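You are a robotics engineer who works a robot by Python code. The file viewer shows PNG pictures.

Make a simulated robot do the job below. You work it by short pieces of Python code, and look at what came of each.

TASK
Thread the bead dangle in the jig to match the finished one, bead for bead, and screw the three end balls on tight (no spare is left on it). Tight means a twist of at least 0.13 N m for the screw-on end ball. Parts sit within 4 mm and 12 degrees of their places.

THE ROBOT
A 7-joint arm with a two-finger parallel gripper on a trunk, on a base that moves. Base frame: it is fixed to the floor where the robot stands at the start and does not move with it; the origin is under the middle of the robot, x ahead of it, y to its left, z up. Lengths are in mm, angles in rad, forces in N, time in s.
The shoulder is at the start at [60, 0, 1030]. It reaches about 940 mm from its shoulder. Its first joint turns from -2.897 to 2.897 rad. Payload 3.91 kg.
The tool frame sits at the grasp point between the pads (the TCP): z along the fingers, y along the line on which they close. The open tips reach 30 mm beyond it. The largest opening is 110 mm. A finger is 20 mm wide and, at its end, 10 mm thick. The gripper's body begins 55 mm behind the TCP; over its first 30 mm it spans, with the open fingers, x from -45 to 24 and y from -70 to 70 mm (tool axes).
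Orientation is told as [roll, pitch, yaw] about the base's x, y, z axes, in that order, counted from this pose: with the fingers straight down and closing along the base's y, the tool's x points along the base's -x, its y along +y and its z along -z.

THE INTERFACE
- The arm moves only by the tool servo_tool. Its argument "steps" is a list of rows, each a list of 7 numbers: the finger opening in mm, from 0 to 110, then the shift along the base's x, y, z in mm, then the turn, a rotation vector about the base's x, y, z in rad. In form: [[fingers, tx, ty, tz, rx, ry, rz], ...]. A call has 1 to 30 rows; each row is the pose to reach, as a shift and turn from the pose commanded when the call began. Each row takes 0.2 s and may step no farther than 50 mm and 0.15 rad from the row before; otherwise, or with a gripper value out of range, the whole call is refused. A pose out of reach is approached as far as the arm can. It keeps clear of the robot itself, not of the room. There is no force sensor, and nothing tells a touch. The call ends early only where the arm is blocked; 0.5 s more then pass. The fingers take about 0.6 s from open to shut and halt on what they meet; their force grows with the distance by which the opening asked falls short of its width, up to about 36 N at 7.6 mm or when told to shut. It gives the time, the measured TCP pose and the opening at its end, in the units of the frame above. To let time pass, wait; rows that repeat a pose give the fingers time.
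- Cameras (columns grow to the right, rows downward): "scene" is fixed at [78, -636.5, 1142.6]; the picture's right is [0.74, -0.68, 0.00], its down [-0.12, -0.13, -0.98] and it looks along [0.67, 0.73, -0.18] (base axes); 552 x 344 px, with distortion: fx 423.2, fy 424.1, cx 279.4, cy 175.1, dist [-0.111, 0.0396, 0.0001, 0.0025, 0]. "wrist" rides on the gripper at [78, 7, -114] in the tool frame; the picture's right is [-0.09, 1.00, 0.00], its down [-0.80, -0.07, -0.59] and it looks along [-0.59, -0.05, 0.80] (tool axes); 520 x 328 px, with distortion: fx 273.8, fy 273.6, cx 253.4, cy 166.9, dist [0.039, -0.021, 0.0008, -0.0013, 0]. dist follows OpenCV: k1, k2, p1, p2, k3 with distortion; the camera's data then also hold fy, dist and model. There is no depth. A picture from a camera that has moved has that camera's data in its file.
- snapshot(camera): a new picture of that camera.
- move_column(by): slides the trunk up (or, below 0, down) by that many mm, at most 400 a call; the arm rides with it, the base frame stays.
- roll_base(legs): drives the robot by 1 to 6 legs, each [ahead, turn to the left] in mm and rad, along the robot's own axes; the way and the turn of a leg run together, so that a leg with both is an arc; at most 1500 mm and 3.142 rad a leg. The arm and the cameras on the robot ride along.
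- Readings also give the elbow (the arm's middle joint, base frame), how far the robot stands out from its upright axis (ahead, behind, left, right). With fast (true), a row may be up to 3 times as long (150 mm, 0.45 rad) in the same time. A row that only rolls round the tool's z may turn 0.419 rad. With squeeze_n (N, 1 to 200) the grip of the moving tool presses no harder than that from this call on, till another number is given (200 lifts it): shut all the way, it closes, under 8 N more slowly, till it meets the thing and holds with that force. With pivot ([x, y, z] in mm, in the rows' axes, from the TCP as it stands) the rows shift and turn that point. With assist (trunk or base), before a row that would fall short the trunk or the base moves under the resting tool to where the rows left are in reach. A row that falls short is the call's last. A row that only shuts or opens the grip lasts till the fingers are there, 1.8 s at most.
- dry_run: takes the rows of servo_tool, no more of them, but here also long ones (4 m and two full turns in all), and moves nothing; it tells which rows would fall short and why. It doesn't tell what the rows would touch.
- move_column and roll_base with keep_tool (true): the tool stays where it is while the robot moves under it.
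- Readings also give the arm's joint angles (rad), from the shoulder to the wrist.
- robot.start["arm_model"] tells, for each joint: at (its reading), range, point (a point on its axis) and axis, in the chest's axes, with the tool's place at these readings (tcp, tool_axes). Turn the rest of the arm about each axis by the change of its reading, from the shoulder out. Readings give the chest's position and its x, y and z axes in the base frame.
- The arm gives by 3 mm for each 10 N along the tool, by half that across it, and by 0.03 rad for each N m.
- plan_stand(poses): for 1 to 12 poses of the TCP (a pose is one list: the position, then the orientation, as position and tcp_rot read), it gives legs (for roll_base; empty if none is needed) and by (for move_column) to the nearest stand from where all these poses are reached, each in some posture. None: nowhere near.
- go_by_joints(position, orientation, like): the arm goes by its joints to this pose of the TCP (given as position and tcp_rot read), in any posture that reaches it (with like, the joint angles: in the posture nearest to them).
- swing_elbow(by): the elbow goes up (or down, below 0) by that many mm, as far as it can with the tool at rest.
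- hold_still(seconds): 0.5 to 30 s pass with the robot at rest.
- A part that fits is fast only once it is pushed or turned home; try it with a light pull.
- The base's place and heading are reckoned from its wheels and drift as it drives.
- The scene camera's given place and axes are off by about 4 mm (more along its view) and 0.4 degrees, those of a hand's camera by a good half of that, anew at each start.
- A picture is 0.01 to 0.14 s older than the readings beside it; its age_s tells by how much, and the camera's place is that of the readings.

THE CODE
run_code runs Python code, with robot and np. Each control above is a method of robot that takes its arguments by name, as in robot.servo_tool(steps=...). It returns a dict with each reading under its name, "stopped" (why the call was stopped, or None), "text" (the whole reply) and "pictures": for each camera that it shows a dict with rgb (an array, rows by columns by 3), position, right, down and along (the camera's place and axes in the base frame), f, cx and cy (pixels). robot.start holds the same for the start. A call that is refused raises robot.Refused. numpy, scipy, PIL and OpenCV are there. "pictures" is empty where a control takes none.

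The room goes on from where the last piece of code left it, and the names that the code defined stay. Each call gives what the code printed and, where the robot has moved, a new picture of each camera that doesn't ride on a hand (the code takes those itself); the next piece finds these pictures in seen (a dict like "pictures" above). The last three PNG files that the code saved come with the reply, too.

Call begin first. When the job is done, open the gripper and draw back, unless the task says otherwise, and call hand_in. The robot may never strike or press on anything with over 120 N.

Request:
begin()

```text
The code runs in /workdir/runs/start0.
time: 0.0
position: [477.7, 43.4, 1082.9]
tcp_rot: [0.0, 0.001, 0.0]
gripper_width: 110.2
joint angles: [-0.26, 0.133, -0.171, 1.874, 0.024, 1.136, 0.08]
elbow: [144.9, 16.6, 1403.0]
trunk travel left (down, up): [-475.0, 135.0]
robot x, y, heading: [-2.0, 0.2, 0.0]
stands out: [523.0, 250.0, 258.0, 258.0]
chest position: [0.2, 0.1, 1030.1]
chest axes: [[1.0, 0.0, 0.0], [0.0, 1.0, -0.0001], [0.0, 0.0001, 1.0]]
at 0 s; pictures: scene
```

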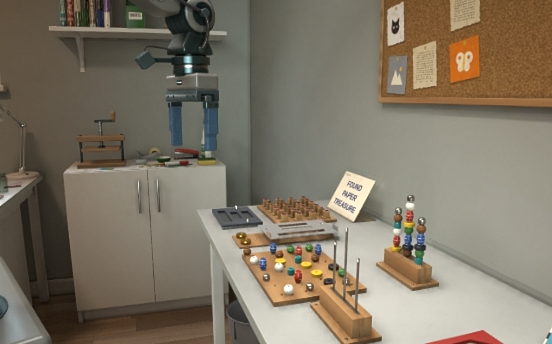

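```python
from PIL import Image
import cv2, json
print({k:(v if k!='pictures' else list(v.keys())) for k,v in robot.start.items()})
def save(rgb,name,scale=2,crop=None):
    im=Image.fromarray(np.asarray(rgb).astype(np.uint8))
    if crop: im=im.crop(crop)
    im=im.resize((int(im.width*scale),int(im.height*scale)),Image.BICUBIC)
    im.save(name)
s=robot.snapshot(camera='scene')
print({k:v for k,v in s['pictures']['scene'].items() if k!='rgb'})
S0=s['pictures']['scene']
save(S0['rgb'],'s.png',5,(200,160,460,344))
w=robot.snapshot(camera='wrist')
print({k:v for k,v in w['pictures']['wrist'].items() if k!='rgb'})
save(w['pictures']['wrist']['rgb'],'w.png',2.5)
```

```text
{'stopped': None, 'text': 'time: 0.0\nposition: [477.7, 43.4, 1082.9]\ntcp_rot: [0.0, 0.001, 0.0]\ngripper_width: 110.2\njoint angles: [-0.26, 0.133, -0.171, 1.874, 0.024, 1.136, 0.08]\nelbow: [144.9, 16.6, 1403.0]\ntrunk travel left (down, up): [-475.0, 135.0]\nrobot x, y, heading: [-2.0, 0.2, 0.0]\nstands out: [523.0, 250.0, 258.0, 258.0]\nchest position: [0.2, 0.1, 1030.1]\nchest axes: [[1.0, 0.0, 0.0], [0.0, 1.0, -0.0001], [0.0, 0.0001, 1.0]]', 'time': 0.0, 'position': [477.7, 43.4, 1082.9], 'tcp_rot': [0.0, 0.001, 0.0], 'gripper_width': 110.2, 'joint angles': [-0.26, 0.133, -0.171, 1.874, 0.024, 1.136, 0.08], 'elbow': [144.9, 16.6, 1403.0], 'trunk travel left (down, up)': [-475.0, 135.0], 'robot x, y, heading': [-2.0, 0.2, 0.0], 'stands out': [523.0, 250.0, 258.0, 258.0], 'chest position': [0.2, 0.1, 1030.1], 'chest axes': [[1.0, 0.0, 0.0], [0.0, 1.0, -0.0001], [0.0, 0.0001, 1.0]], 'pictures': ['scene', 'wrist'], 'arm_model': {'at': [-0.25936, 0.1323, -0.17087, 1.87431, 0.02478, 1.13708, 0.07941], 'range': [[-2.86234, 2.86234], [-1.46608, 2.05949], [-2.56563, 2.56563], [0.03491, 2.56563], [-2.86234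, 2.86234], [-2.00713, 2.00713], [-3.00197, 3.00197]], 'point': [[60.0, -0.1, -159.9], [60.0, -0.1, 0.1], [74.5, 3.8, 113.1], [145.7, 16.0, 371.8], [262.8, 26.3, 359.0], [478.1, 43.4, 259.0], [478.1, 43.4, 189.0]], 'axis': [[0.0, 0.0001, -1.0], [-0.2565, 0.9666, 0.0001], [0.1275, 0.0337, 0.9913], [-0.0898, 0.9957, -0.0224], [0.9045, 0.0721, -0.4203], [-0.0794, 0.9968, 0.0001], [0.0, 0.0001, -1.0]], 'slides': [False, False, False, False, False, False, False], 'tcp': [478.1, 43.4, 54.0], 'tool_axes': [[-1.0, 0.0, 0.0], [0.0, 1.0, 0.0001], [0.0, 0.0001, -1.0]]}}
{'position': array([  78. , -636.5, 1142.6]), 'right': array([ 0.7371, -0.6758,  0.    ]), 'down': array([-0.1196, -0.1304, -0.9842]), 'along': array([ 0.6652,  0.7254, -0.177 ]), 'f': 423.2, 'cx': 279.4, 'cy': 175.1, 'fy': 424.1, 'dist': array([-1.11e-01,  3.96e-02,  1.00e-04,  2.50e-03,  0.00e+00]), 'model': 'radial', 'age_s': 0.046}
{'position': array([ 401. ,   50.7, 1197.9]), 'right': array([0.0874, 0.9962, 0.0012]), 'down': array([ 0.8011, -0.071 ,  0.5942]), 'along': array([ 0.592 , -0.051 , -0.8044]), 'f': 273.8, 'cx': 253.4, 'cy': 166.9, 'fy': 273.6, 'dist': array([ 0.039 , -0.021 ,  0.0008, -0.0013,  0.    ]), 'model': 'radial', 'age_s': 0.035}
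at 0 s; pictures: s.png, w.png
```

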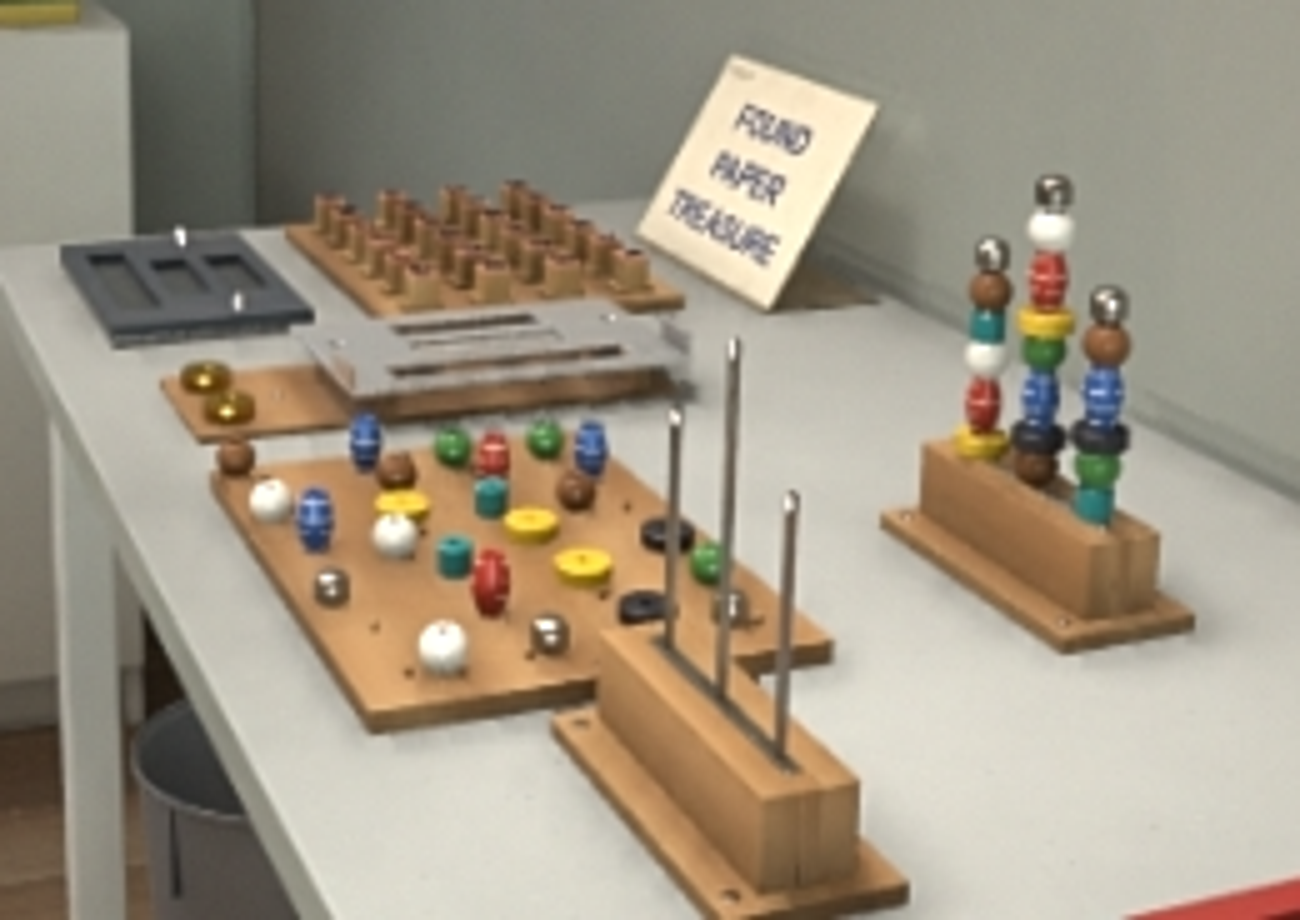

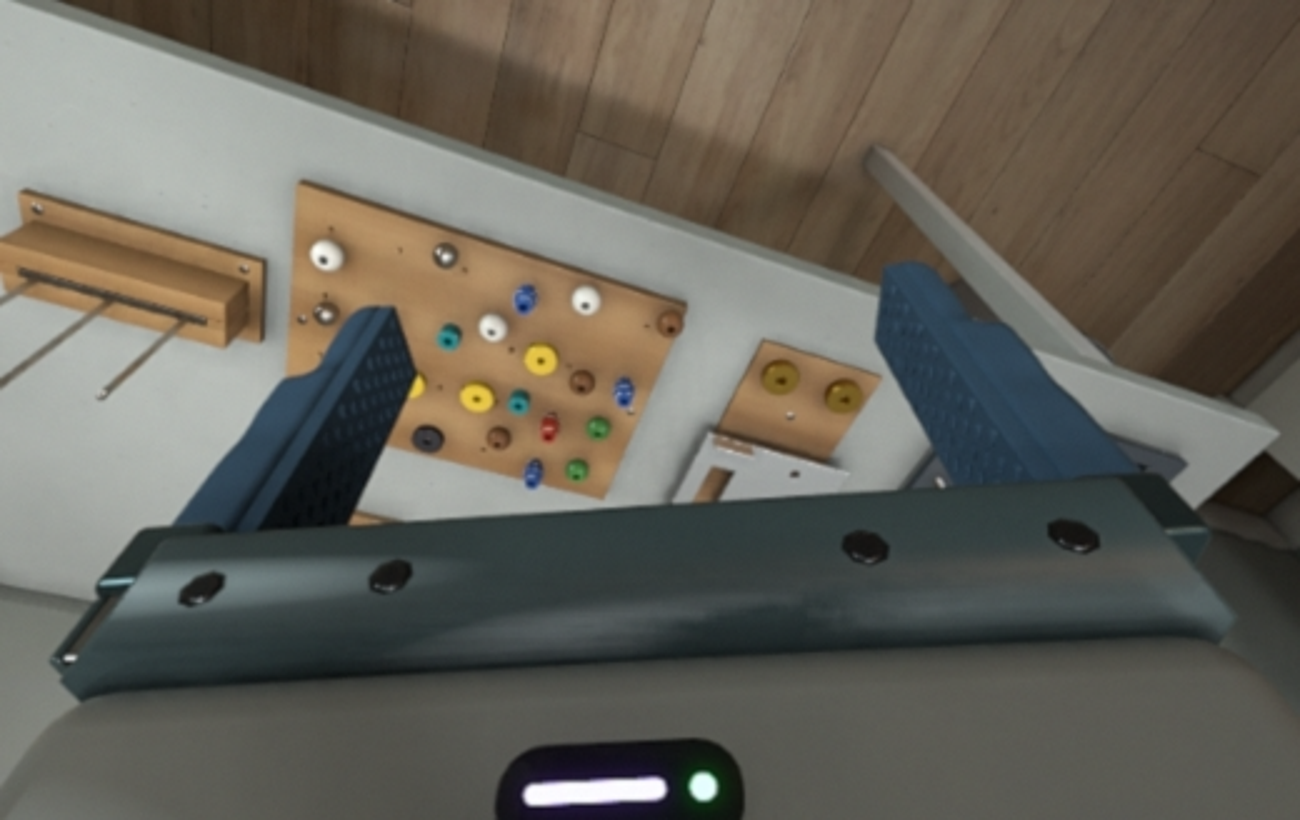

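```python
import time
from scipy.spatial.transform import Rotation as Rot
from scipy.optimize import least_squares
W0=w['pictures']['wrist']
def Kof(c): return np.array([[c['f'],0,c['cx']],[0,c['fy'],c['cy']],[0,0,1.]])
def Rc(c):
    M=np.array([c['right'],c['down'],c['along']],float).T
    U,_,Vt=np.linalg.svd(M); return U@Vt
def ray(c,uv):
    p=cv2.undistortPointsIter(np.array(uv,float).reshape(1,1,2),Kof(c),np.array(c['dist'],float),None,None,(3,50,1e-9))[0,0]
    d=Rc(c)@np.array([p[0],p[1],1]); return np.array(c['position'],float),d/np.linalg.norm(d)
def proj(c,P):
    P=np.atleast_2d(np.array(P,float)); q=(P-np.array(c['position']))@Rc(c)
    x=q[:,0]/q[:,2];y=q[:,1]/q[:,2];k1,k2,p1,p2,k3=c['dist'];r2=x*x+y*y
    f=1+k1*r2+k2*r2*r2+k3*r2**3
    xd=x*f+2*p1*x*y+p2*(r2+2*x*x); yd=y*f+p1*(r2+2*y*y)+2*p2*x*y
    return np.stack([c['f']*xd+c['cx'],c['fy']*yd+c['cy']],1)
def tri(obs):
    A=np.zeros((3,3));b=np.zeros(3)
    rs=[ray(c,uv) for c,uv in obs]
    for o,d in rs:
        M=np.eye(3)-np.outer(d,d);A+=M;b+=M@o
    P=np.linalg.solve(A,b)
    return P,[round(float(np.linalg.norm(np.cross(P-o,d))),2) for o,d in rs]
def onz(c,uv,z):
    o,d=ray(c,uv);return o+d*(z-o[2])/d[2]
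def sp(x,y): return (200+(x+.5)/5-.5,160+(y+.5)/5-.5)
def wp(x,y): return ((x+.5)/2.5-.5,(y+.5)/2.5-.5)
np.set_printoptions(precision=2,suppress=True,linewidth=150)
for n,a,b in [('white',(443,648),(326,255)),('ball',(331,586),(445,255)),('brown',(236,456),(670,322)),('green',(545,438),(577,470)),('rodtip',(675,410),(103,393)),('rodbase',(670,645),(183,320)),('corner',(370,712),(301,182))]:
    print(n,tri([(S0,sp(*a)),(W0,wp(*b))]))
```

```text
white (array([ 549.03, -142.81,  818.01]), [1.93, 1.93])
ball (array([555.67, -74.79, 816.83]), [2.43, 2.43])
brown (array([611.37,  54.08, 818.31]), [3.21, 3.21])
green (array([727.67, -20.61, 817.78]), [2.87, 2.87])
rodtip (array([ 571.31, -224.53,  919.26]), [2.97, 2.97])
rodbase (array([ 571.58, -226.38,  841.05]), [1.31, 1.31])
corner (array([ 510.49, -146.65,  808.1 ]), [2.74, 2.74])
at 0 s; pictures: none, as the robot has not moved
```

```python
import pickle
R0=np.diag([-1.,1,-1])
def RT(rpy): return Rot.from_euler('xyz',rpy).as_matrix()@R0
def RPY(R): return Rot.from_matrix(R@R0.T).as_euler('xyz')
def Ryaw(yaw,pitch=0,roll=0): return RT([roll,pitch,yaw])
class St: pass
C=St(); C.p=np.array([478.1,43.4,1084.0]); C.R=RT([0,0,0]); C.g=110; C.last=robot.start
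C.p=np.array(robot.start['position'],float)
def rd(r):
    return f"t={r['time']} p={np.array(r['position'])} rot={r['tcp_rot']} g={r['gripper_width']} stop={r['stopped']}"
def send(poses,**kw):
    # poses: list of (g,p,R) absolute
    r=None
    for i in range(0,len(poses),30):
        ch=poses[i:i+30]
        rows=[[float(g)]+[float(v) for v in (p-C.p)]+[float(v) for v in Rot.from_matrix(R@C.R.T).as_rotvec()] for g,p,R in ch]
        r=robot.servo_tool(steps=rows,**kw)
        C.last=r
        if r['stopped']:
            print('STOPPED',r['text']); C.p=np.array(r['position'],float); C.R=RT(r['tcp_rot']); C.g=ch[-1][0]
            raise RuntimeError('stopped')
        C.g,C.p,C.R=ch[-1][0],np.array(ch[-1][1],float),ch[-1][2]
    return r
def path(p=None,R=None,g=None,step=30,astep=0.12,start=None):
    g0,p0,Ra=start if start else (C.g,C.p,C.R)
    p=p0 if p is None else np.array(p,float); R=Ra if R is None else R; g=g0 if g is None else g
    rv=Rot.from_matrix(R@Ra.T).as_rotvec()
    n=max(1,int(np.ceil(max(np.linalg.norm(p-p0)/step,np.linalg.norm(rv)/astep))))
    return [(g,p0+(p-p0)*k/n,Rot.from_rotvec(rv*k/n).as_matrix()@Ra) for k in range(1,n+1)]
def move(p=None,R=None,g=None,step=30,astep=0.12,hold=1,**kw):
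    ps=path(p,R,g,step,astep); ps+= [ps[-1]]*hold
    return send(ps,**kw)
SH={}
def snap(name=None,cam='wrist'):
    r=robot.snapshot(camera=cam); c=dict(r['pictures'][cam])
    c['tp']=np.array(r['position'],float) if 'position' in r else np.array(C.last['position'])
    c['trot']=np.array(r['tcp_rot'] if 'tcp_rot' in r else C.last['tcp_rot'],float)
    c['g']=r.get('gripper_width',C.last['gripper_width']); c['cp']=C.p.copy(); c['cR']=C.R.copy(); c['cam']=cam
    c['q']=r.get('joint angles')
    if name: SH[name]=c
    return c
print(s['text'])
r=move([600,-50,1010],Ryaw(-0.35)); print(r['text'])
c=snap('a0'); save(c['rgb'],'w.png',2.5); print(c['tp'],c['trot'],C.p)
```

```text
taken
time: 1.9
position: [598.4, -49.2, 1010.2]
tcp_rot: [0.0, 0.0, -0.348]
gripper_width: 110.2
joint angles: [-0.091, 0.508, -0.258, 1.56, 0.14, 1.094, 0.148]
elbow: [275.7, 12.5, 1346.0]
joints allow a turn about the tool's z of: [3.491, -4.014]
trunk travel left (down, up): [-475.0, 135.0]
robot x, y, heading: [-2.0, 0.2, 0.0]
stands out: [648.0, 250.0, 258.0, 258.0]
chest position: [0.4, -0.0, 1030.1]
chest axes: [[1.0, 0.0, -0.0003], [0.0, 1.0, 0.0], [0.0003, 0.0, 1.0]]
[ 598.4  -49.2 1010.2] [ 0.    0.   -0.35] [ 600.  -50. 1010.]
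at 2 s; pictures: scene, w.png
```

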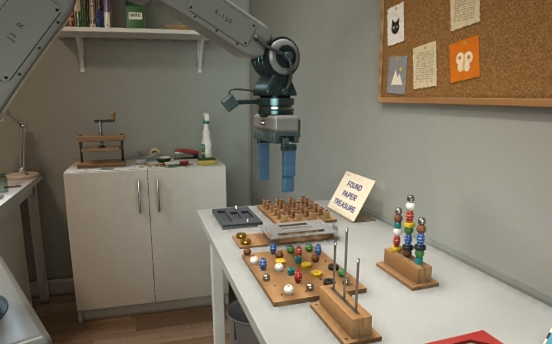

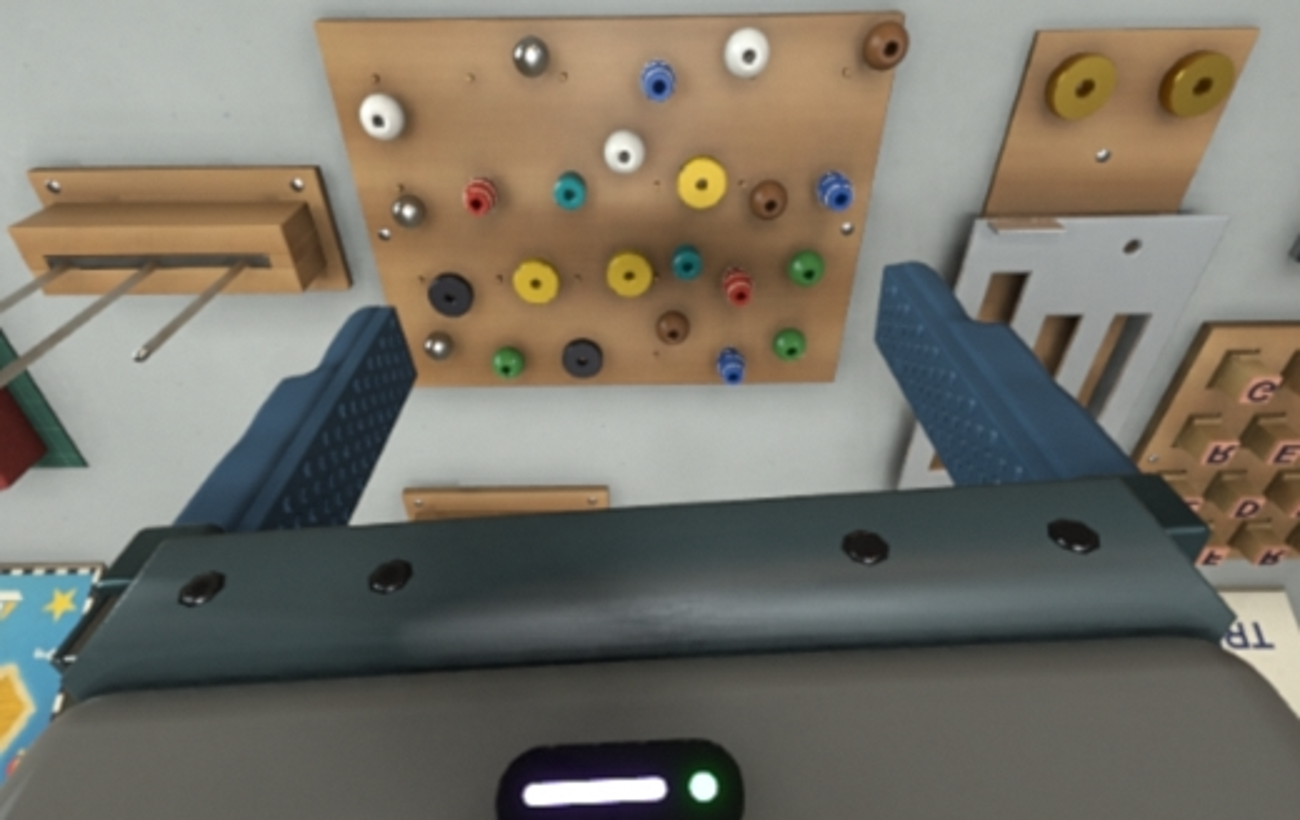

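```python
c=SH['a0']
for n,a,b in [('modelcorner1',(883,513),(608,487)),('modelcorner2',(1060,636),(404,489)),('rodtip',(675,410),(141,354))]:
    print(n,tri([(S0,sp(*a)),(c,wp(*b))]))
for n,b in [('c1',(318,20)),('c2',(904,13)),('c3',(835,381)),('j1',(30,169)),('j2',(319,166)),('j3',(350,288))]:
    print(n,onz(c,wp(*b),808))
r=move([730,-170,1030],Ryaw(-0.40,-0.35)); print(rd(r))
c=snap('m0'); save(c['rgb'],'w.png',2.5)
```

```text
modelcorner1 (array([ 789.76, -157.38,  805.07]), [3.06, 3.06])
modelcorner2 (array([ 735.56, -273.41,  805.93]), [2.57, 2.57])
rodtip (array([ 571.78, -225.06,  920.53]), [1.61, 1.61])
c1 [ 509.58 -147.3   808.  ]
c2 [605.73  65.85 808.  ]
c3 [766.21  -4.88 808.  ]
j1 [ 502.19 -302.75  808.  ]
j2 [ 554.58 -185.33  808.  ]
j3 [ 608.22 -211.6   808.  ]
t=3.8 p=[ 728.4 -169.1 1031.1] rot=[-0.003, -0.351, -0.398] g=110.2 stop=None
at 4 s; pictures: scene, w.png
```

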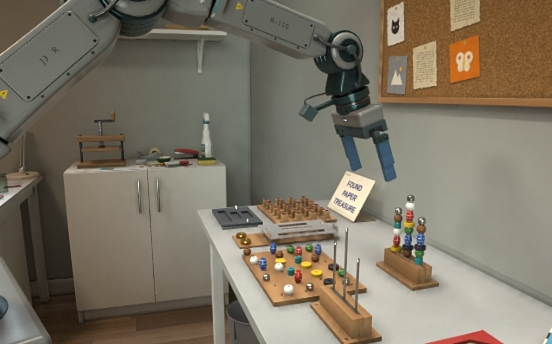

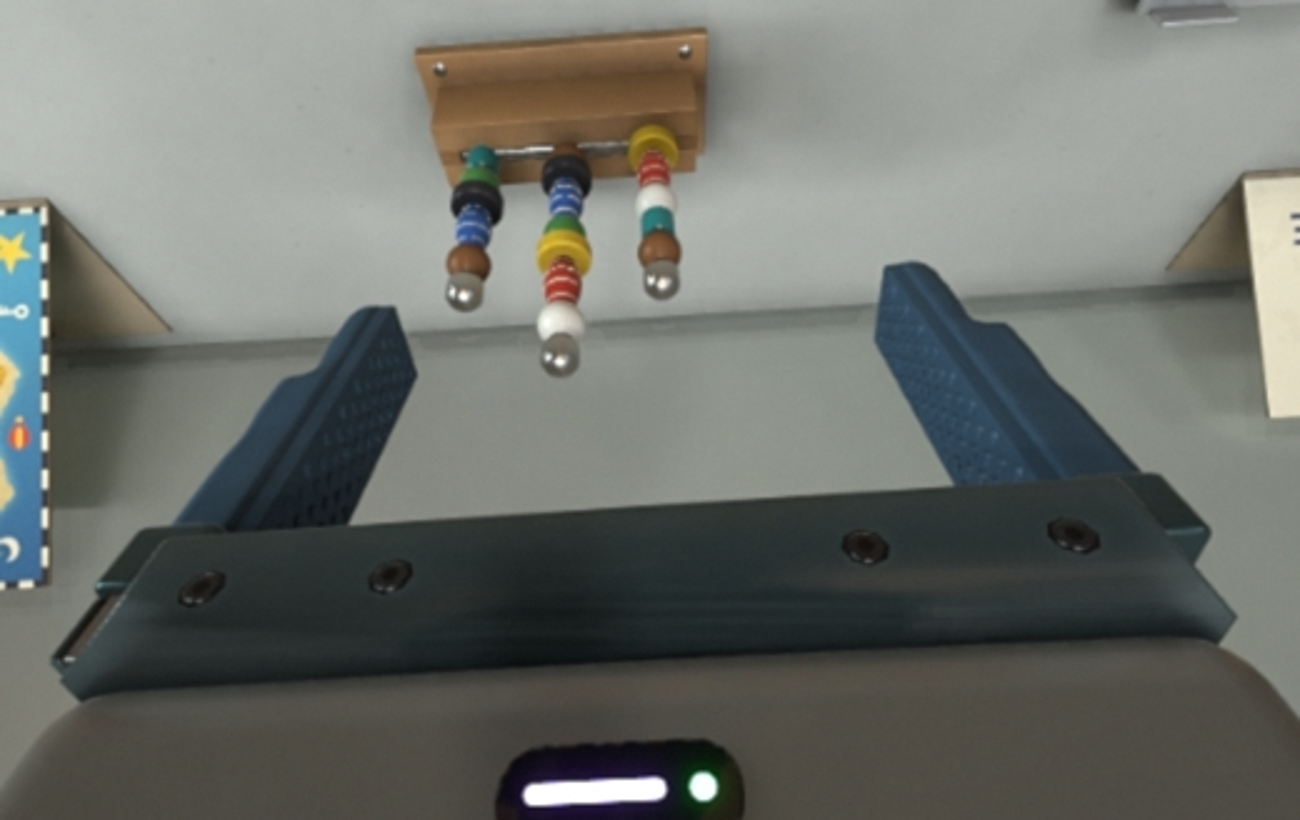

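```python
r=move([715,-180,1010],Ryaw(-0.42,-0.75)); print(rd(r))
r=move([725,-195,970],Ryaw(-0.42,-0.75)); print(rd(r))
c=snap('m1'); save(c['rgb'][::-1,::-1],'w.png',2.5)
save(c['rgb'][::-1,::-1],'w2.png',5,(170,130,370,328))
```

```text
t=5.3 p=[ 716.  -179.6 1012.6] rot=[0.001, -0.754, -0.422] g=110.2 stop=None
t=6.2 p=[ 726.5 -195.7  970.4] rot=[0.001, -0.754, -0.422] g=110.2 stop=None
at 6 s; pictures: scene, w.png, w2.png
```

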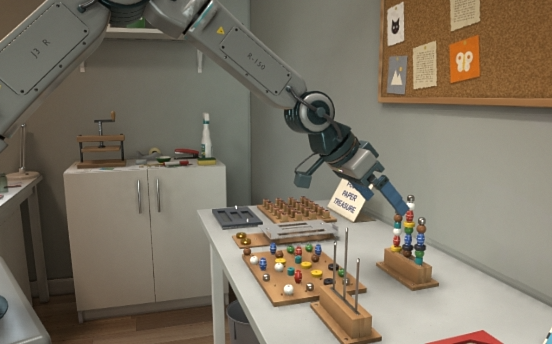

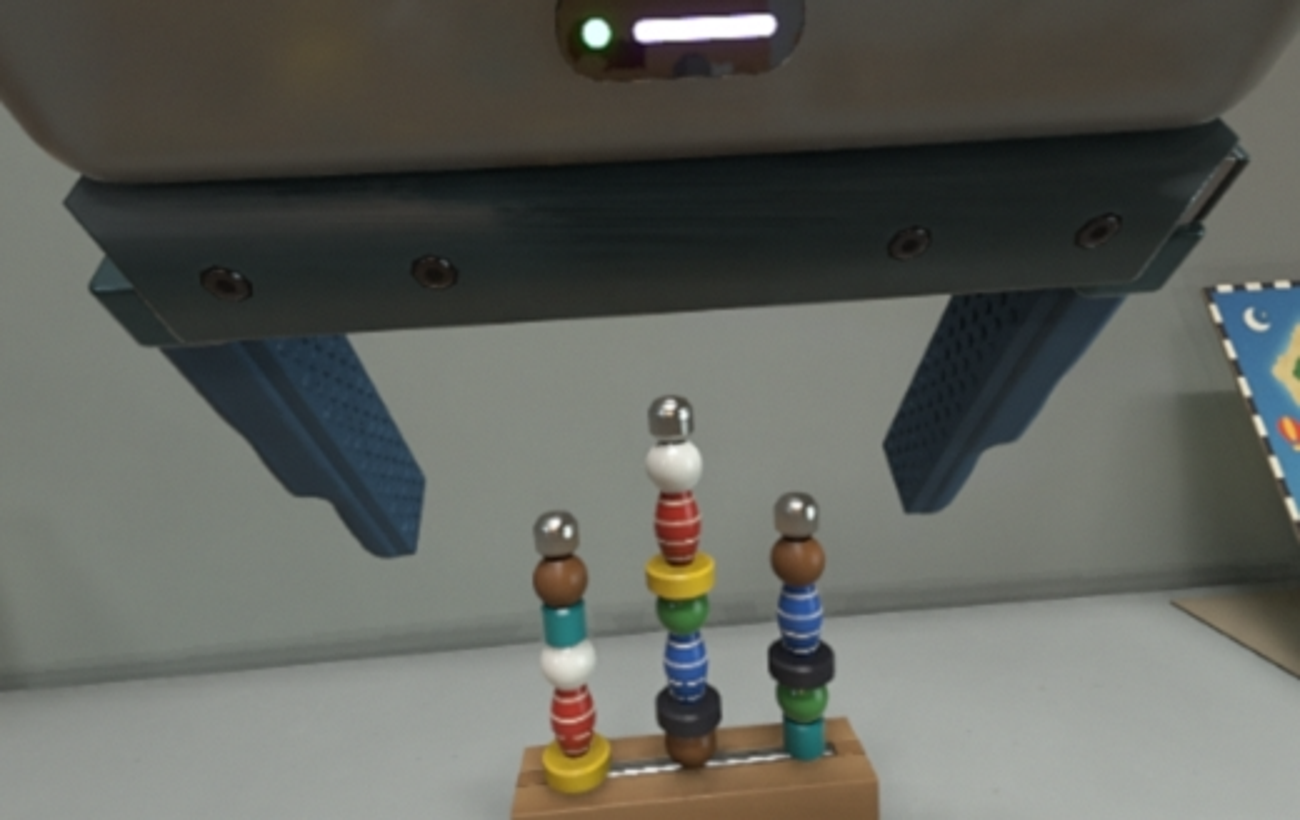

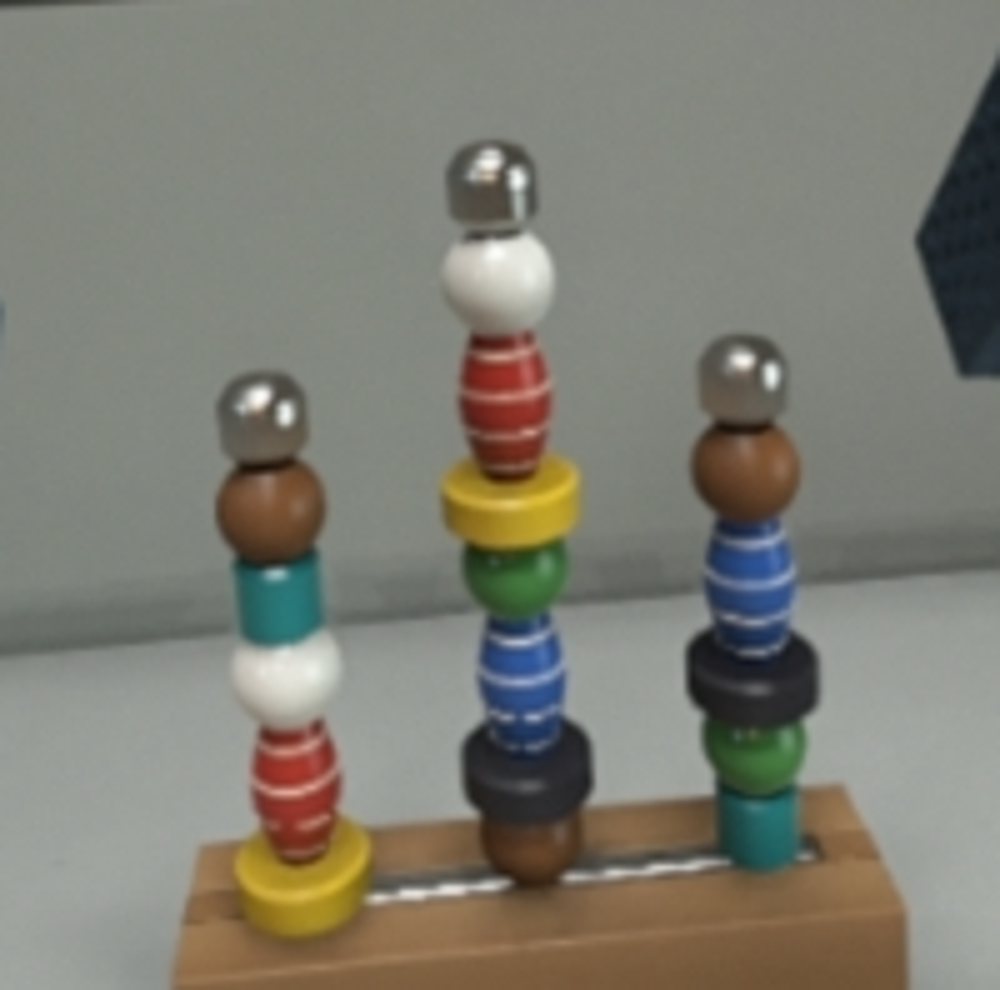

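```python
r=move([690,-170,1020],Ryaw(-0.42,-0.6))
r=move([630,-40,1010],Ryaw(-0.42))
BC=np.array([638,-40.])
def viewpose(cen,yaw,z,back=25,pitch=0):
    return np.array([cen[0]-back*np.cos(yaw),cen[1]-back*np.sin(yaw),z]),Ryaw(yaw,pitch)
ims=[]
for i,(yaw,z) in enumerate([(-0.42,930),(0.4,930),(1.15,930),(2.0,930),(-1.2,930),(-2.0,930),(-2.8,930)]):
    p,R=viewpose(BC,yaw,z)
    if i==4: move(*viewpose(BC,-0.42,930))
    r=move(p,R,hold=2); c=snap(f'b{i}'); print(i,rd(r),c['tp']-p, r['joint angles'])
    ims.append(c['rgb'])
move(*viewpose(BC,-0.42,930))
save(np.vstack([np.hstack(ims[0:2]),np.hstack(ims[2:4]),np.hstack(ims[4:6])]),'w.png',1.4)
save(ims[0],'w2.png',3,(30,0,490,220))
```

```text
0 t=10.0 p=[613.  -30.4 929.9] rot=[0.002, -0.004, -0.421] g=110.2 stop=None [-2.17 -0.59 -0.1 ] [-0.119, 0.634, -0.246, 1.599, 0.183, 0.927, 0.232]
1 t=11.9 p=[615.6 -49.5 931.8] rot=[0.002, -0.003, 0.404] g=110.2 stop=None [0.63 0.24 1.8 ] [0.038, 0.628, -0.075, 1.581, 0.059, 0.932, -0.539]
2 t=13.8 p=[629.3 -62.9 931.7] rot=[0.0, -0.001, 1.151] g=110.2 stop=None [ 1.51 -0.08  1.7 ] [0.18, 0.665, 0.103, 1.52, -0.077, 0.96, -1.204]
3 t=15.9 p=[648.3 -63.  930.5] rot=[0.002, 0.001, 2.006] g=110.2 stop=None [-0.1  -0.27  0.5 ] [0.298, 0.731, 0.305, 1.429, -0.241, 1.019, -1.944]
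4 t=22.5 p=[628.4 -17.1 930.9] rot=[0.0, 0.001, -1.204] g=110.2 stop=None [-0.54 -0.4   0.9 ] [-0.264, 0.698, -0.442, 1.531, 0.337, 0.991, 0.93]
5 t=24.6 p=[649.8 -18.  930.1] rot=[0.0, -0.001, -2.003] g=110.2 stop=None [ 1.4  -0.73  0.1 ] [-0.347, 0.791, -0.609, 1.436, 0.483, 1.066, 1.646]
6 t=26.5 p=[661.7 -32.  931.7] rot=[0.0, -0.002, -2.798] g=110.2 stop=None [ 0.14 -0.37  1.7 ] [-0.4, 0.88, -0.787, 1.374, 0.642, 1.154, 2.334]
at 31 s; pictures: scene, w.png, w2.png
```

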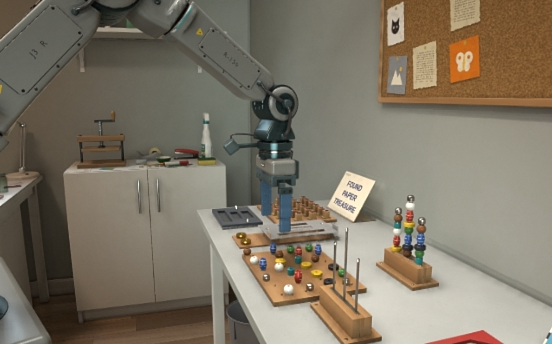

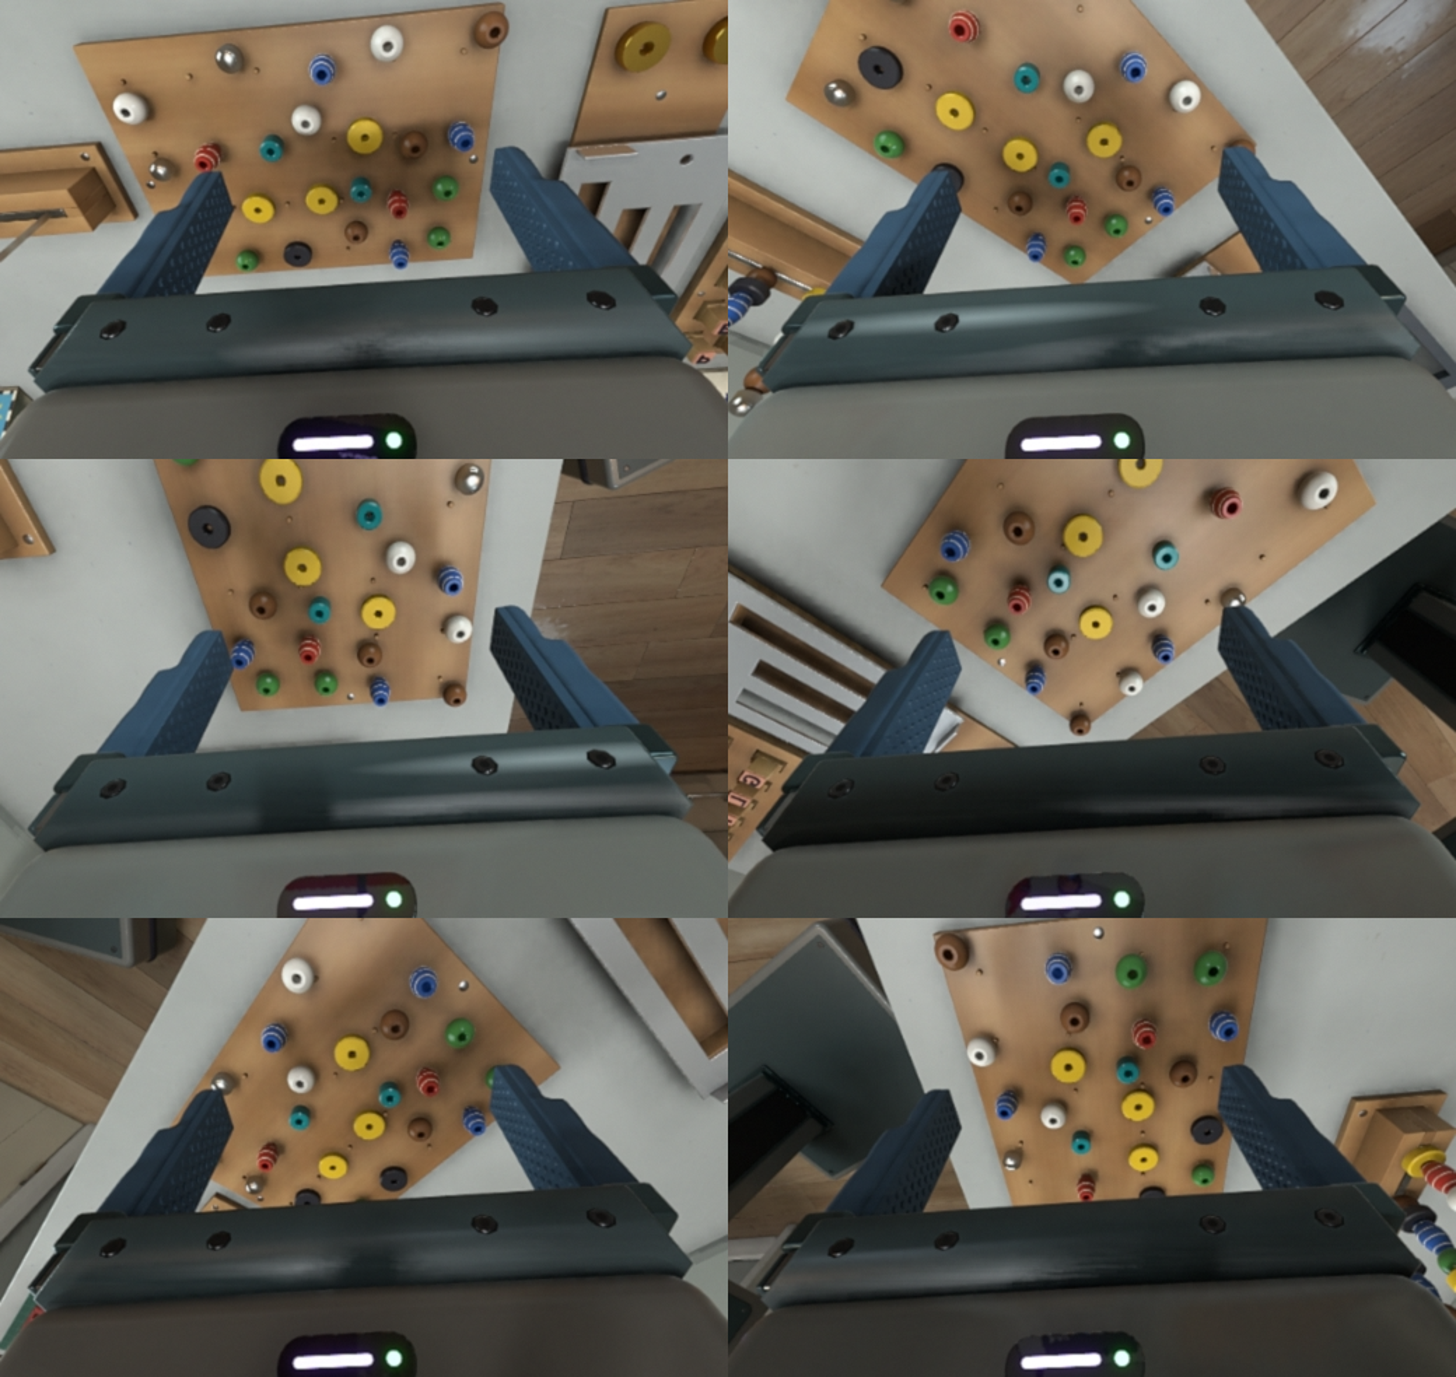

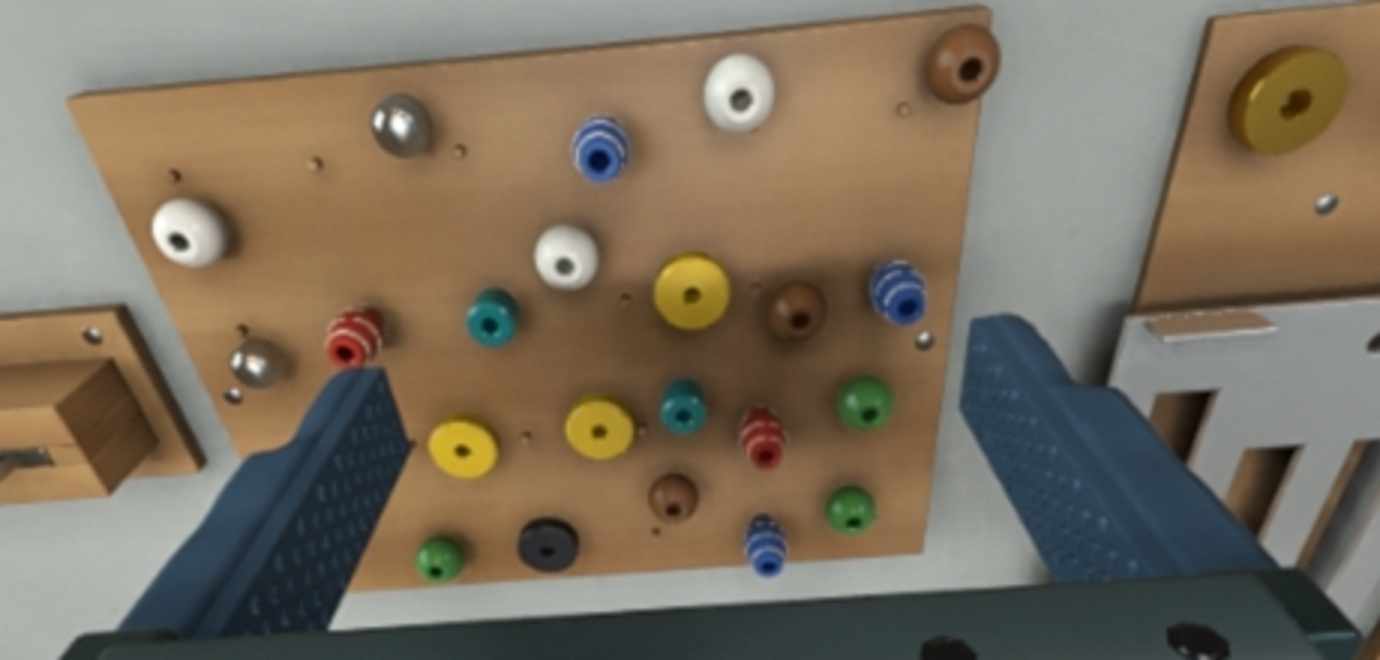

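```python
init=dict(W1=(378,120),W2=(624,157),W3=(749,56),N1=(888,47),N2=(770,203),N3=(673,331),B1=(659,87),B2=(839,197),B3=(733,375),R1=(475,203),R2=(740,294),T1=(568,194),T2=(687,267),Y1=(702,185),Y2=(536,284),Y3=(630,276),G1=(809,273),G2=(791,349),G3=(507,367),K1=(449,297),K2=(582,360))
i2=dict(W1=(178,241),W2=(564,265),W3=(741,99),N1=(971,69),N2=(800,318),N3=(673,508),B1=(599,160),B2=(906,305),B3=(768,563),R1=(344,352),R2=(766,455),T1=(490,325),T2=(684,414),Y1=(692,295),Y2=(462,450),Y3=(599,431),G1=(869,412),G2=(853,520),G3=(436,570),K2=(547,551))
H0=dict(W=825,N=824,B=830,R=830,T=822,Y=816,G=823,K=817)
P0={k:onz(SH['a0'],wp(*v),H0[k[0]]) for k,v in init.items()}
def toolpose(c): return c['tp'],RT(c['trot'])
# nominal mount
ms=[];mr=[]
for k in SH:
    p,R=toolpose(SH[k]); ms.append(R.T@(SH[k]['position']-p)); mr.append(R.T@Rc(SH[k]))
print(np.array(ms)); 
Mt0=np.mean(ms,0); MR0=Rot.from_matrix(np.array(mr)).mean().as_matrix(); print(Mt0,MR0)
print([np.round((Rot.from_matrix(m@MR0.T).as_rotvec())*1000,1) for m in mr])
tiles=[]
views=['a0']+[f'b{i}' for i in range(7)]
def tile(c,uv,h=12,s=5):
    M=np.array([[1/s,0,uv[0]-h+0.5/s],[0,1/s,uv[1]-h+0.5/s]])
    return cv2.warpAffine(np.ascontiguousarray(c['rgb']).astype(np.uint8),M,(2*h*s,2*h*s),flags=cv2.INTER_CUBIC|cv2.WARP_INVERSE_MAP)
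rows=[]
for v in views:
    row=[]
    for k in P0:
        uv=proj(SH[v],P0[k])[0]; t=tile(SH[v],uv,11,3); cv2.circle(t,(33,33),1,(255,0,255),-1); row.append(t)
    rows.append(np.hstack(row))
save(np.vstack(rows),'w.png',1)
```

```text
[[  75.64    6.18 -115.8 ]
 [  76.24    6.86 -114.2 ]
 [  78.31    6.6  -114.14]
 [  77.04    8.37 -114.69]
 [  77.28    5.9  -114.12]
 [  78.23    6.97 -113.68]
 [  76.91    5.83 -114.51]
 [  76.45    7.37 -115.02]
 [  78.23    7.25 -114.18]
 [  77.8     7.21 -114.46]]
[  77.21    6.85 -114.48] [[-0.09 -0.8  -0.59]
 [ 1.   -0.07 -0.05]
 [ 0.   -0.59  0.8 ]]
[array([-1.1, -0.3, -0.7]), array([-1. ,  1.1, -0.5]), array([-0.2, -1.1, -1.1]), array([-0.8, -0.7,  2.1]), array([-0.7,  0.1, -0.4]), array([-0.4,  0.4,  1. ]), array([-0.7, -0.9,  0.3]), array([ 2.7,  1.1, -1.4]), array([ 0.5, -1. ,  1. ]), array([ 1.6,  1.4, -0.4])]
at 31 s; pictures: w.png
```

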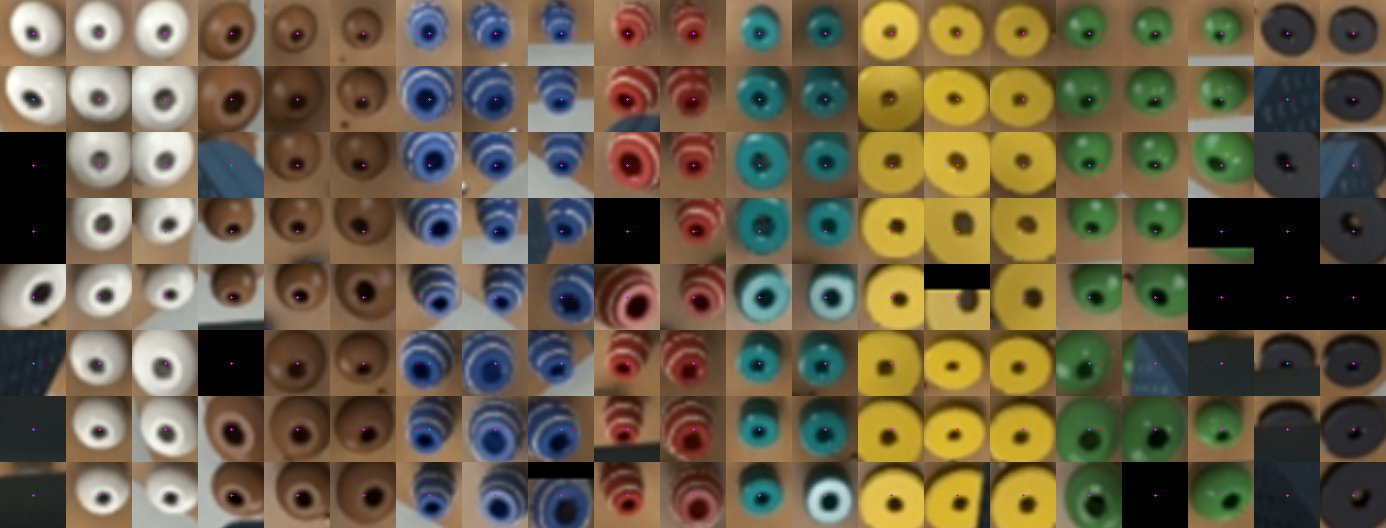

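```python
print(s.keys())
for i in range(3):
    r=robot.hold_still(seconds=0.5); c=robot.snapshot(camera='wrist')['pictures']['wrist']
    print(r['position'],r['tcp_rot'],r['joint angles'],c['position'],c['along'],RT(r['tcp_rot']).T@(c['position']-r['position']))
C.last=r
def holefind(c,uv,h=7,s=6):
    t=tile(c,uv,h,s).astype(float)
    g=t.max(2)*0.5+t.mean(2)*0.5
    gs=cv2.GaussianBlur(g,(0,0),s*1.0)
    yy,xx=np.mgrid[:g.shape[0],:g.shape[1]]; cc=h*s-0.5
    rr=np.hypot(xx-cc,yy-cc)
    m=np.where(rr<4*s,gs,1e9); iy,ix=np.unravel_index(m.argmin(),m.shape)
    rr=np.hypot(xx-ix,yy-iy)
    lo=gs[iy,ix]; hi=np.percentile(g[(rr>3.8*s)&(rr<5*s)],40)
    th=(lo+hi)/2
    n,lab=cv2.connectedComponents((g<th).astype(np.uint8))
    if lab[iy,ix]==0: return None
    mk=lab==lab[iy,ix]
    if mk[0].any() or mk[-1].any() or mk[:,0].any() or mk[:,-1].any(): return None
    a=mk.sum()/s/s
    if hi-lo<15 or a<4 or a>70: return None
    return np.array([uv[0]+(xx[mk].mean()-cc)/s,uv[1]+(yy[mk].mean()-cc)/s]),a
bad={('b1','N1'),('b0','K1'),('b1','K2'),('b4','W1'),('b4','G2'),('b4','G3'),('b5','W1'),('b6','W1'),('b6','K1'),('b3','Y2'),('b6','B3')}
OBS=[]
for v in views:
    for k in P0:
        uv=proj(SH[v],P0[k])[0]
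        if (v,k) in bad or k[0]=='K' or not(8<uv[0]<512 and 8<uv[1]<200): continue
        f=holefind(SH[v],uv)
        if f: OBS.append((v,k,f[0]))
print(len(OBS))
def camfrom(c,x,mode):
    if mode=='cam':
        R=Rc(c)@MR0.T; p=c['position']-R@np.array([78,7,-114.])
    else: p,R=toolpose(c)
    Rm=R@MR0@Rot.from_rotvec(x[3:6]).as_matrix(); d=dict(c); d['position']=p+R@(np.array([78,7,-114.])+x[:3]); d['right'],d['down'],d['along']=Rm.T
    return d
keys=[k for k in P0 if k[0]!='K']
def BA(mode):
    def f(x):
        cs={v:camfrom(SH[v],x,mode) for v in views}
        P=dict(zip(keys,x[6:].reshape(-1,3)))
        return np.concatenate([proj(cs[v],P[k])[0]-uv for v,k,uv in OBS]+[x[:3]/2.5*0.3,x[3:6]/0.004*0.3])
    x0=np.concatenate([np.zeros(6)]+[P0[k] for k in keys])
    o=least_squares(f,x0,loss='soft_l1',f_scale=0.4)
    res=o.fun[:-6].reshape(-1,2)
    print(mode,'rms',np.sqrt((res**2).mean()),'med',np.median(abs(res)),o.x[:3],o.x[3:6]*1000)
    for v in views:
        m=[i for i,ob in enumerate(OBS) if ob[0]==v]; print(v,res[m].mean(0),res[m].std(0))
    return o
o1=BA('cam');o2=BA('tcp')
for k,P in zip(keys,o1.x[6:].reshape(-1,3)): print(k,P)
```

```text
dict_keys(['stopped', 'text', 'taken', 'pictures'])
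[616.9, -29.5, 930.6] [-0.001, -0.002, -0.419] [-0.119, 0.642, -0.248, 1.583, 0.183, 0.937, 0.23] [ 548.9    7.5 1042.8] [ 0.52 -0.29 -0.8 ] [  76.95    6.02 -112.36]
[616.9, -29.5, 930.5] [-0.001, -0.002, -0.419] [-0.119, 0.642, -0.248, 1.583, 0.183, 0.937, 0.23] [ 548.9    7.5 1042.8] [ 0.52 -0.29 -0.8 ] [  76.95    6.02 -112.46]
[616.9, -29.5, 930.5] [-0.001, -0.002, -0.419] [-0.119, 0.642, -0.248, 1.583, 0.183, 0.937, 0.23] [ 548.9    7.6 1042.8] [ 0.52 -0.29 -0.8 ] [  76.99    6.11 -112.46]
129
cam rms 0.29586357662499474 med 0.1511323684199084 [ 0.65  0.34 -2.07] [-0.89 -3.18 -4.3 ]
a0 [-0.12 -0.08] [0.11 0.1 ]
b0 [-0.42 -0.12] [0.25 0.08]
b1 [-0.12  0.07] [0.08 0.14]
b2 [0.11 0.8 ] [0.13 0.17]
b3 [ 0.16 -0.04] [0.1  0.17]
b4 [ 0.24 -0.18] [0.09 0.13]
b5 [0.3  0.05] [0.12 0.07]
b6 [-0.09 -0.06] [0.09 0.13]
tcp rms 0.5825939816681037 med 0.291838004744994 [-0.66  2.   -3.59] [ -9.03 -15.14  15.82]
a0 [-0.06  0.12] [0.19 0.13]
b0 [1.01 0.08] [0.24 0.12]
b1 [-0.91 -0.35] [0.28 0.17]
b2 [ 0.57 -0.9 ] [0.15 0.23]
b3 [-0.21  0.91] [0.21 0.36]
b4 [-0.07  0.67] [0.19 0.2 ]
b5 [-0.01 -0.15] [0.12 0.08]
b6 [-0.14 -0.26] [0.12 0.18]
W1 [ 548.18 -143.85  826.34]
W2 [602.95 -57.94 826.4 ]
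W3 [589.3    2.62 826.47]
N1 [610.24  53.27 826.77]
N2 [649.14  -7.93 826.4 ]
N3 [691.21 -72.76 826.14]
B1 [582.66 -33.18 835.64]
B2 [655.6   19.69 835.46]
B3 [721.9  -52.67 835.38]
R1 [ 592.01 -122.79  835.54]
R2 [680.76 -34.32 835.39]
T1 [607.79 -87.31 824.21]
T2 [661.63 -52.68 824.34]
Y1 [630.06 -32.53 819.36]
Y2 [ 640.84 -124.04  819.06]
Y3 [656.31 -80.71 819.14]
G1 [688.27  -1.8  826.34]
G2 [725.74 -21.67 826.23]
G3 [ 674.21 -159.68  826.29]
at 33 s; pictures: scene
```

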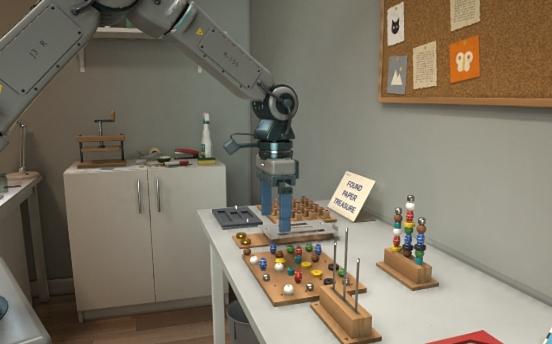

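```python
MR0n=np.array([[0.0874,0.9962,0.0012],[0.8011,-0.071,0.5942],[0.592,-0.051,-0.8044]]).T
print(R0.T@MR0n); print(MR0)
MT=np.array([78,7,-114.])
def tool_from_cam(c):
    R=Rc(c)@MR0.T; return c['position']-R@MT,R
for k,c in SH.items():
    p,R=tool_from_cam(c)
    print(k,'cam-cmd',p-c['cp'],Rot.from_matrix(R@c['cR'].T).as_rotvec()*1000,' read-cam',c['tp']-p)
for i in range(8):
    d=[(0,0,-10),(0,0,10),(10,0,0),(-10,0,0),(0,10,0),(0,-10,0),(1,0,0),(-1,0,0)][i]
    r=move(C.p+d,hold=1); c=snap(); p,R=tool_from_cam(c)
    r2=robot.hold_still(seconds=0.5); c2=snap(); p2,R2=tool_from_cam(c2)
    print(d,r['time'],'cam-cmd',p-C.p,Rot.from_matrix(R@C.R.T).as_rotvec()*1000,'later',p2-C.p,' read-cmd',c['tp']-C.p,np.array(r2['position'])-C.p)
```

```text
[[-0.09 -0.8  -0.59]
 [ 1.   -0.07 -0.05]
 [-0.   -0.59  0.8 ]]
[[-0.09 -0.8  -0.59]
 [ 1.   -0.07 -0.05]
 [ 0.   -0.59  0.8 ]]
a0 cam-cmd [ 0.44 -0.63  2.02] [ 0.89 -0.66  2.7 ]  read-cam [-2.04  1.43 -1.82]
m0 cam-cmd [-0.22  0.32  1.76] [-1.87  0.87  1.76]  read-cam [-1.38  0.58 -0.66]
m1 cam-cmd [ 1.13 -0.85  0.44] [-1.97 -4.72 -0.37]  read-cam [ 0.37  0.15 -0.04]
b0 cam-cmd [-0.7   0.17  0.65] [ 0.67 -5.49 -3.11]  read-cam [-1.47 -0.77 -0.75]
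b1 cam-cmd [ 1.67 -0.4   1.91] [ 3.59 -1.65  4.43]  read-cam [-1.05  0.63 -0.11]
b2 cam-cmd [ 1.45 -0.37  1.34] [ 0.66  0.09 -0.02]  read-cam [0.06 0.29 0.36]
b3 cam-cmd [0.41 1.28 1.07] [-1.21  2.41  5.69]  read-cam [-0.51 -1.55 -0.57]
b4 cam-cmd [ 0.12 -1.68  1.85] [ 0.99  3.32 -2.61]  read-cam [-0.66  1.28 -0.95]
b5 cam-cmd [ 1.56 -0.68  0.36] [-1.65  1.26 -4.01]  read-cam [-0.16 -0.06 -0.26]
b6 cam-cmd [ 0.13 -0.44  2.06] [1.32 1.11 2.35]  read-cam [ 0.02  0.06 -0.36]
(0, 0, -10) 33.3 cam-cmd [ 0.43  0.9  -0.06] [-0.36 -1.89  0.43] later [0.63 1.06 0.06]  read-cmd [-0.27  1.51 -0.9 ] [-0.17  1.71 -0.8 ]
(0, 0, 10) 34.4 cam-cmd [ 1.93  0.82 -0.21] [-0.07 -4.24 -1.23] later [ 2.31  0.91 -0.48]  read-cmd [0.03 2.31 0.3 ] [0.43 2.41 0.1 ]
(10, 0, 0) 35.5 cam-cmd [ 1.35  1.27 -1.23] [ 1.34 -1.82 -1.31] later [ 1.32  1.39 -1.29]  read-cmd [ 2.33  1.21 -0.6 ] [ 2.33  1.31 -0.7 ]
(-10, 0, 0) 36.6 cam-cmd [2.13 2.21 1.4 ] [-0.25 -7.19  0.39] later [ 1.93  0.35 -0.29]  read-cmd [0.83 1.21 0.4 ] [1.23 1.11 0.1 ]
(0, 10, 0) 37.9 cam-cmd [ 0.74  1.69 -0.26] [-1.12 -2.94  0.17] later [ 0.72  1.63 -0.38]  read-cmd [-0.87  1.71  0.1 ] [-0.87  1.71  0.1 ]
(0, -10, 0) 39.0 cam-cmd [ 2.35  1.98 -0.49] [-0.63 -1.2   0.62] later [ 2.25  1.81 -0.37]  read-cmd [ 2.93  0.71 -0.3 ] [ 2.83  0.51 -0.2 ]
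(1, 0, 0) 40.0 cam-cmd [ 1.25  1.81 -0.37] [-1.   -1.31  0.19] later [ 1.25  1.82 -0.37]  read-cmd [ 1.83  0.51 -0.2 ] [ 1.83  0.51 -0.2 ]
(-1, 0, 0) 41.2 cam-cmd [0.89 0.73 0.98] [ 1.93 -2.19 -1.52] later [0.95 0.71 0.86]  read-cmd [-0.27  1.81  0.2 ] [-0.17  1.81  0.1 ]
at 42 s; pictures: scene
```

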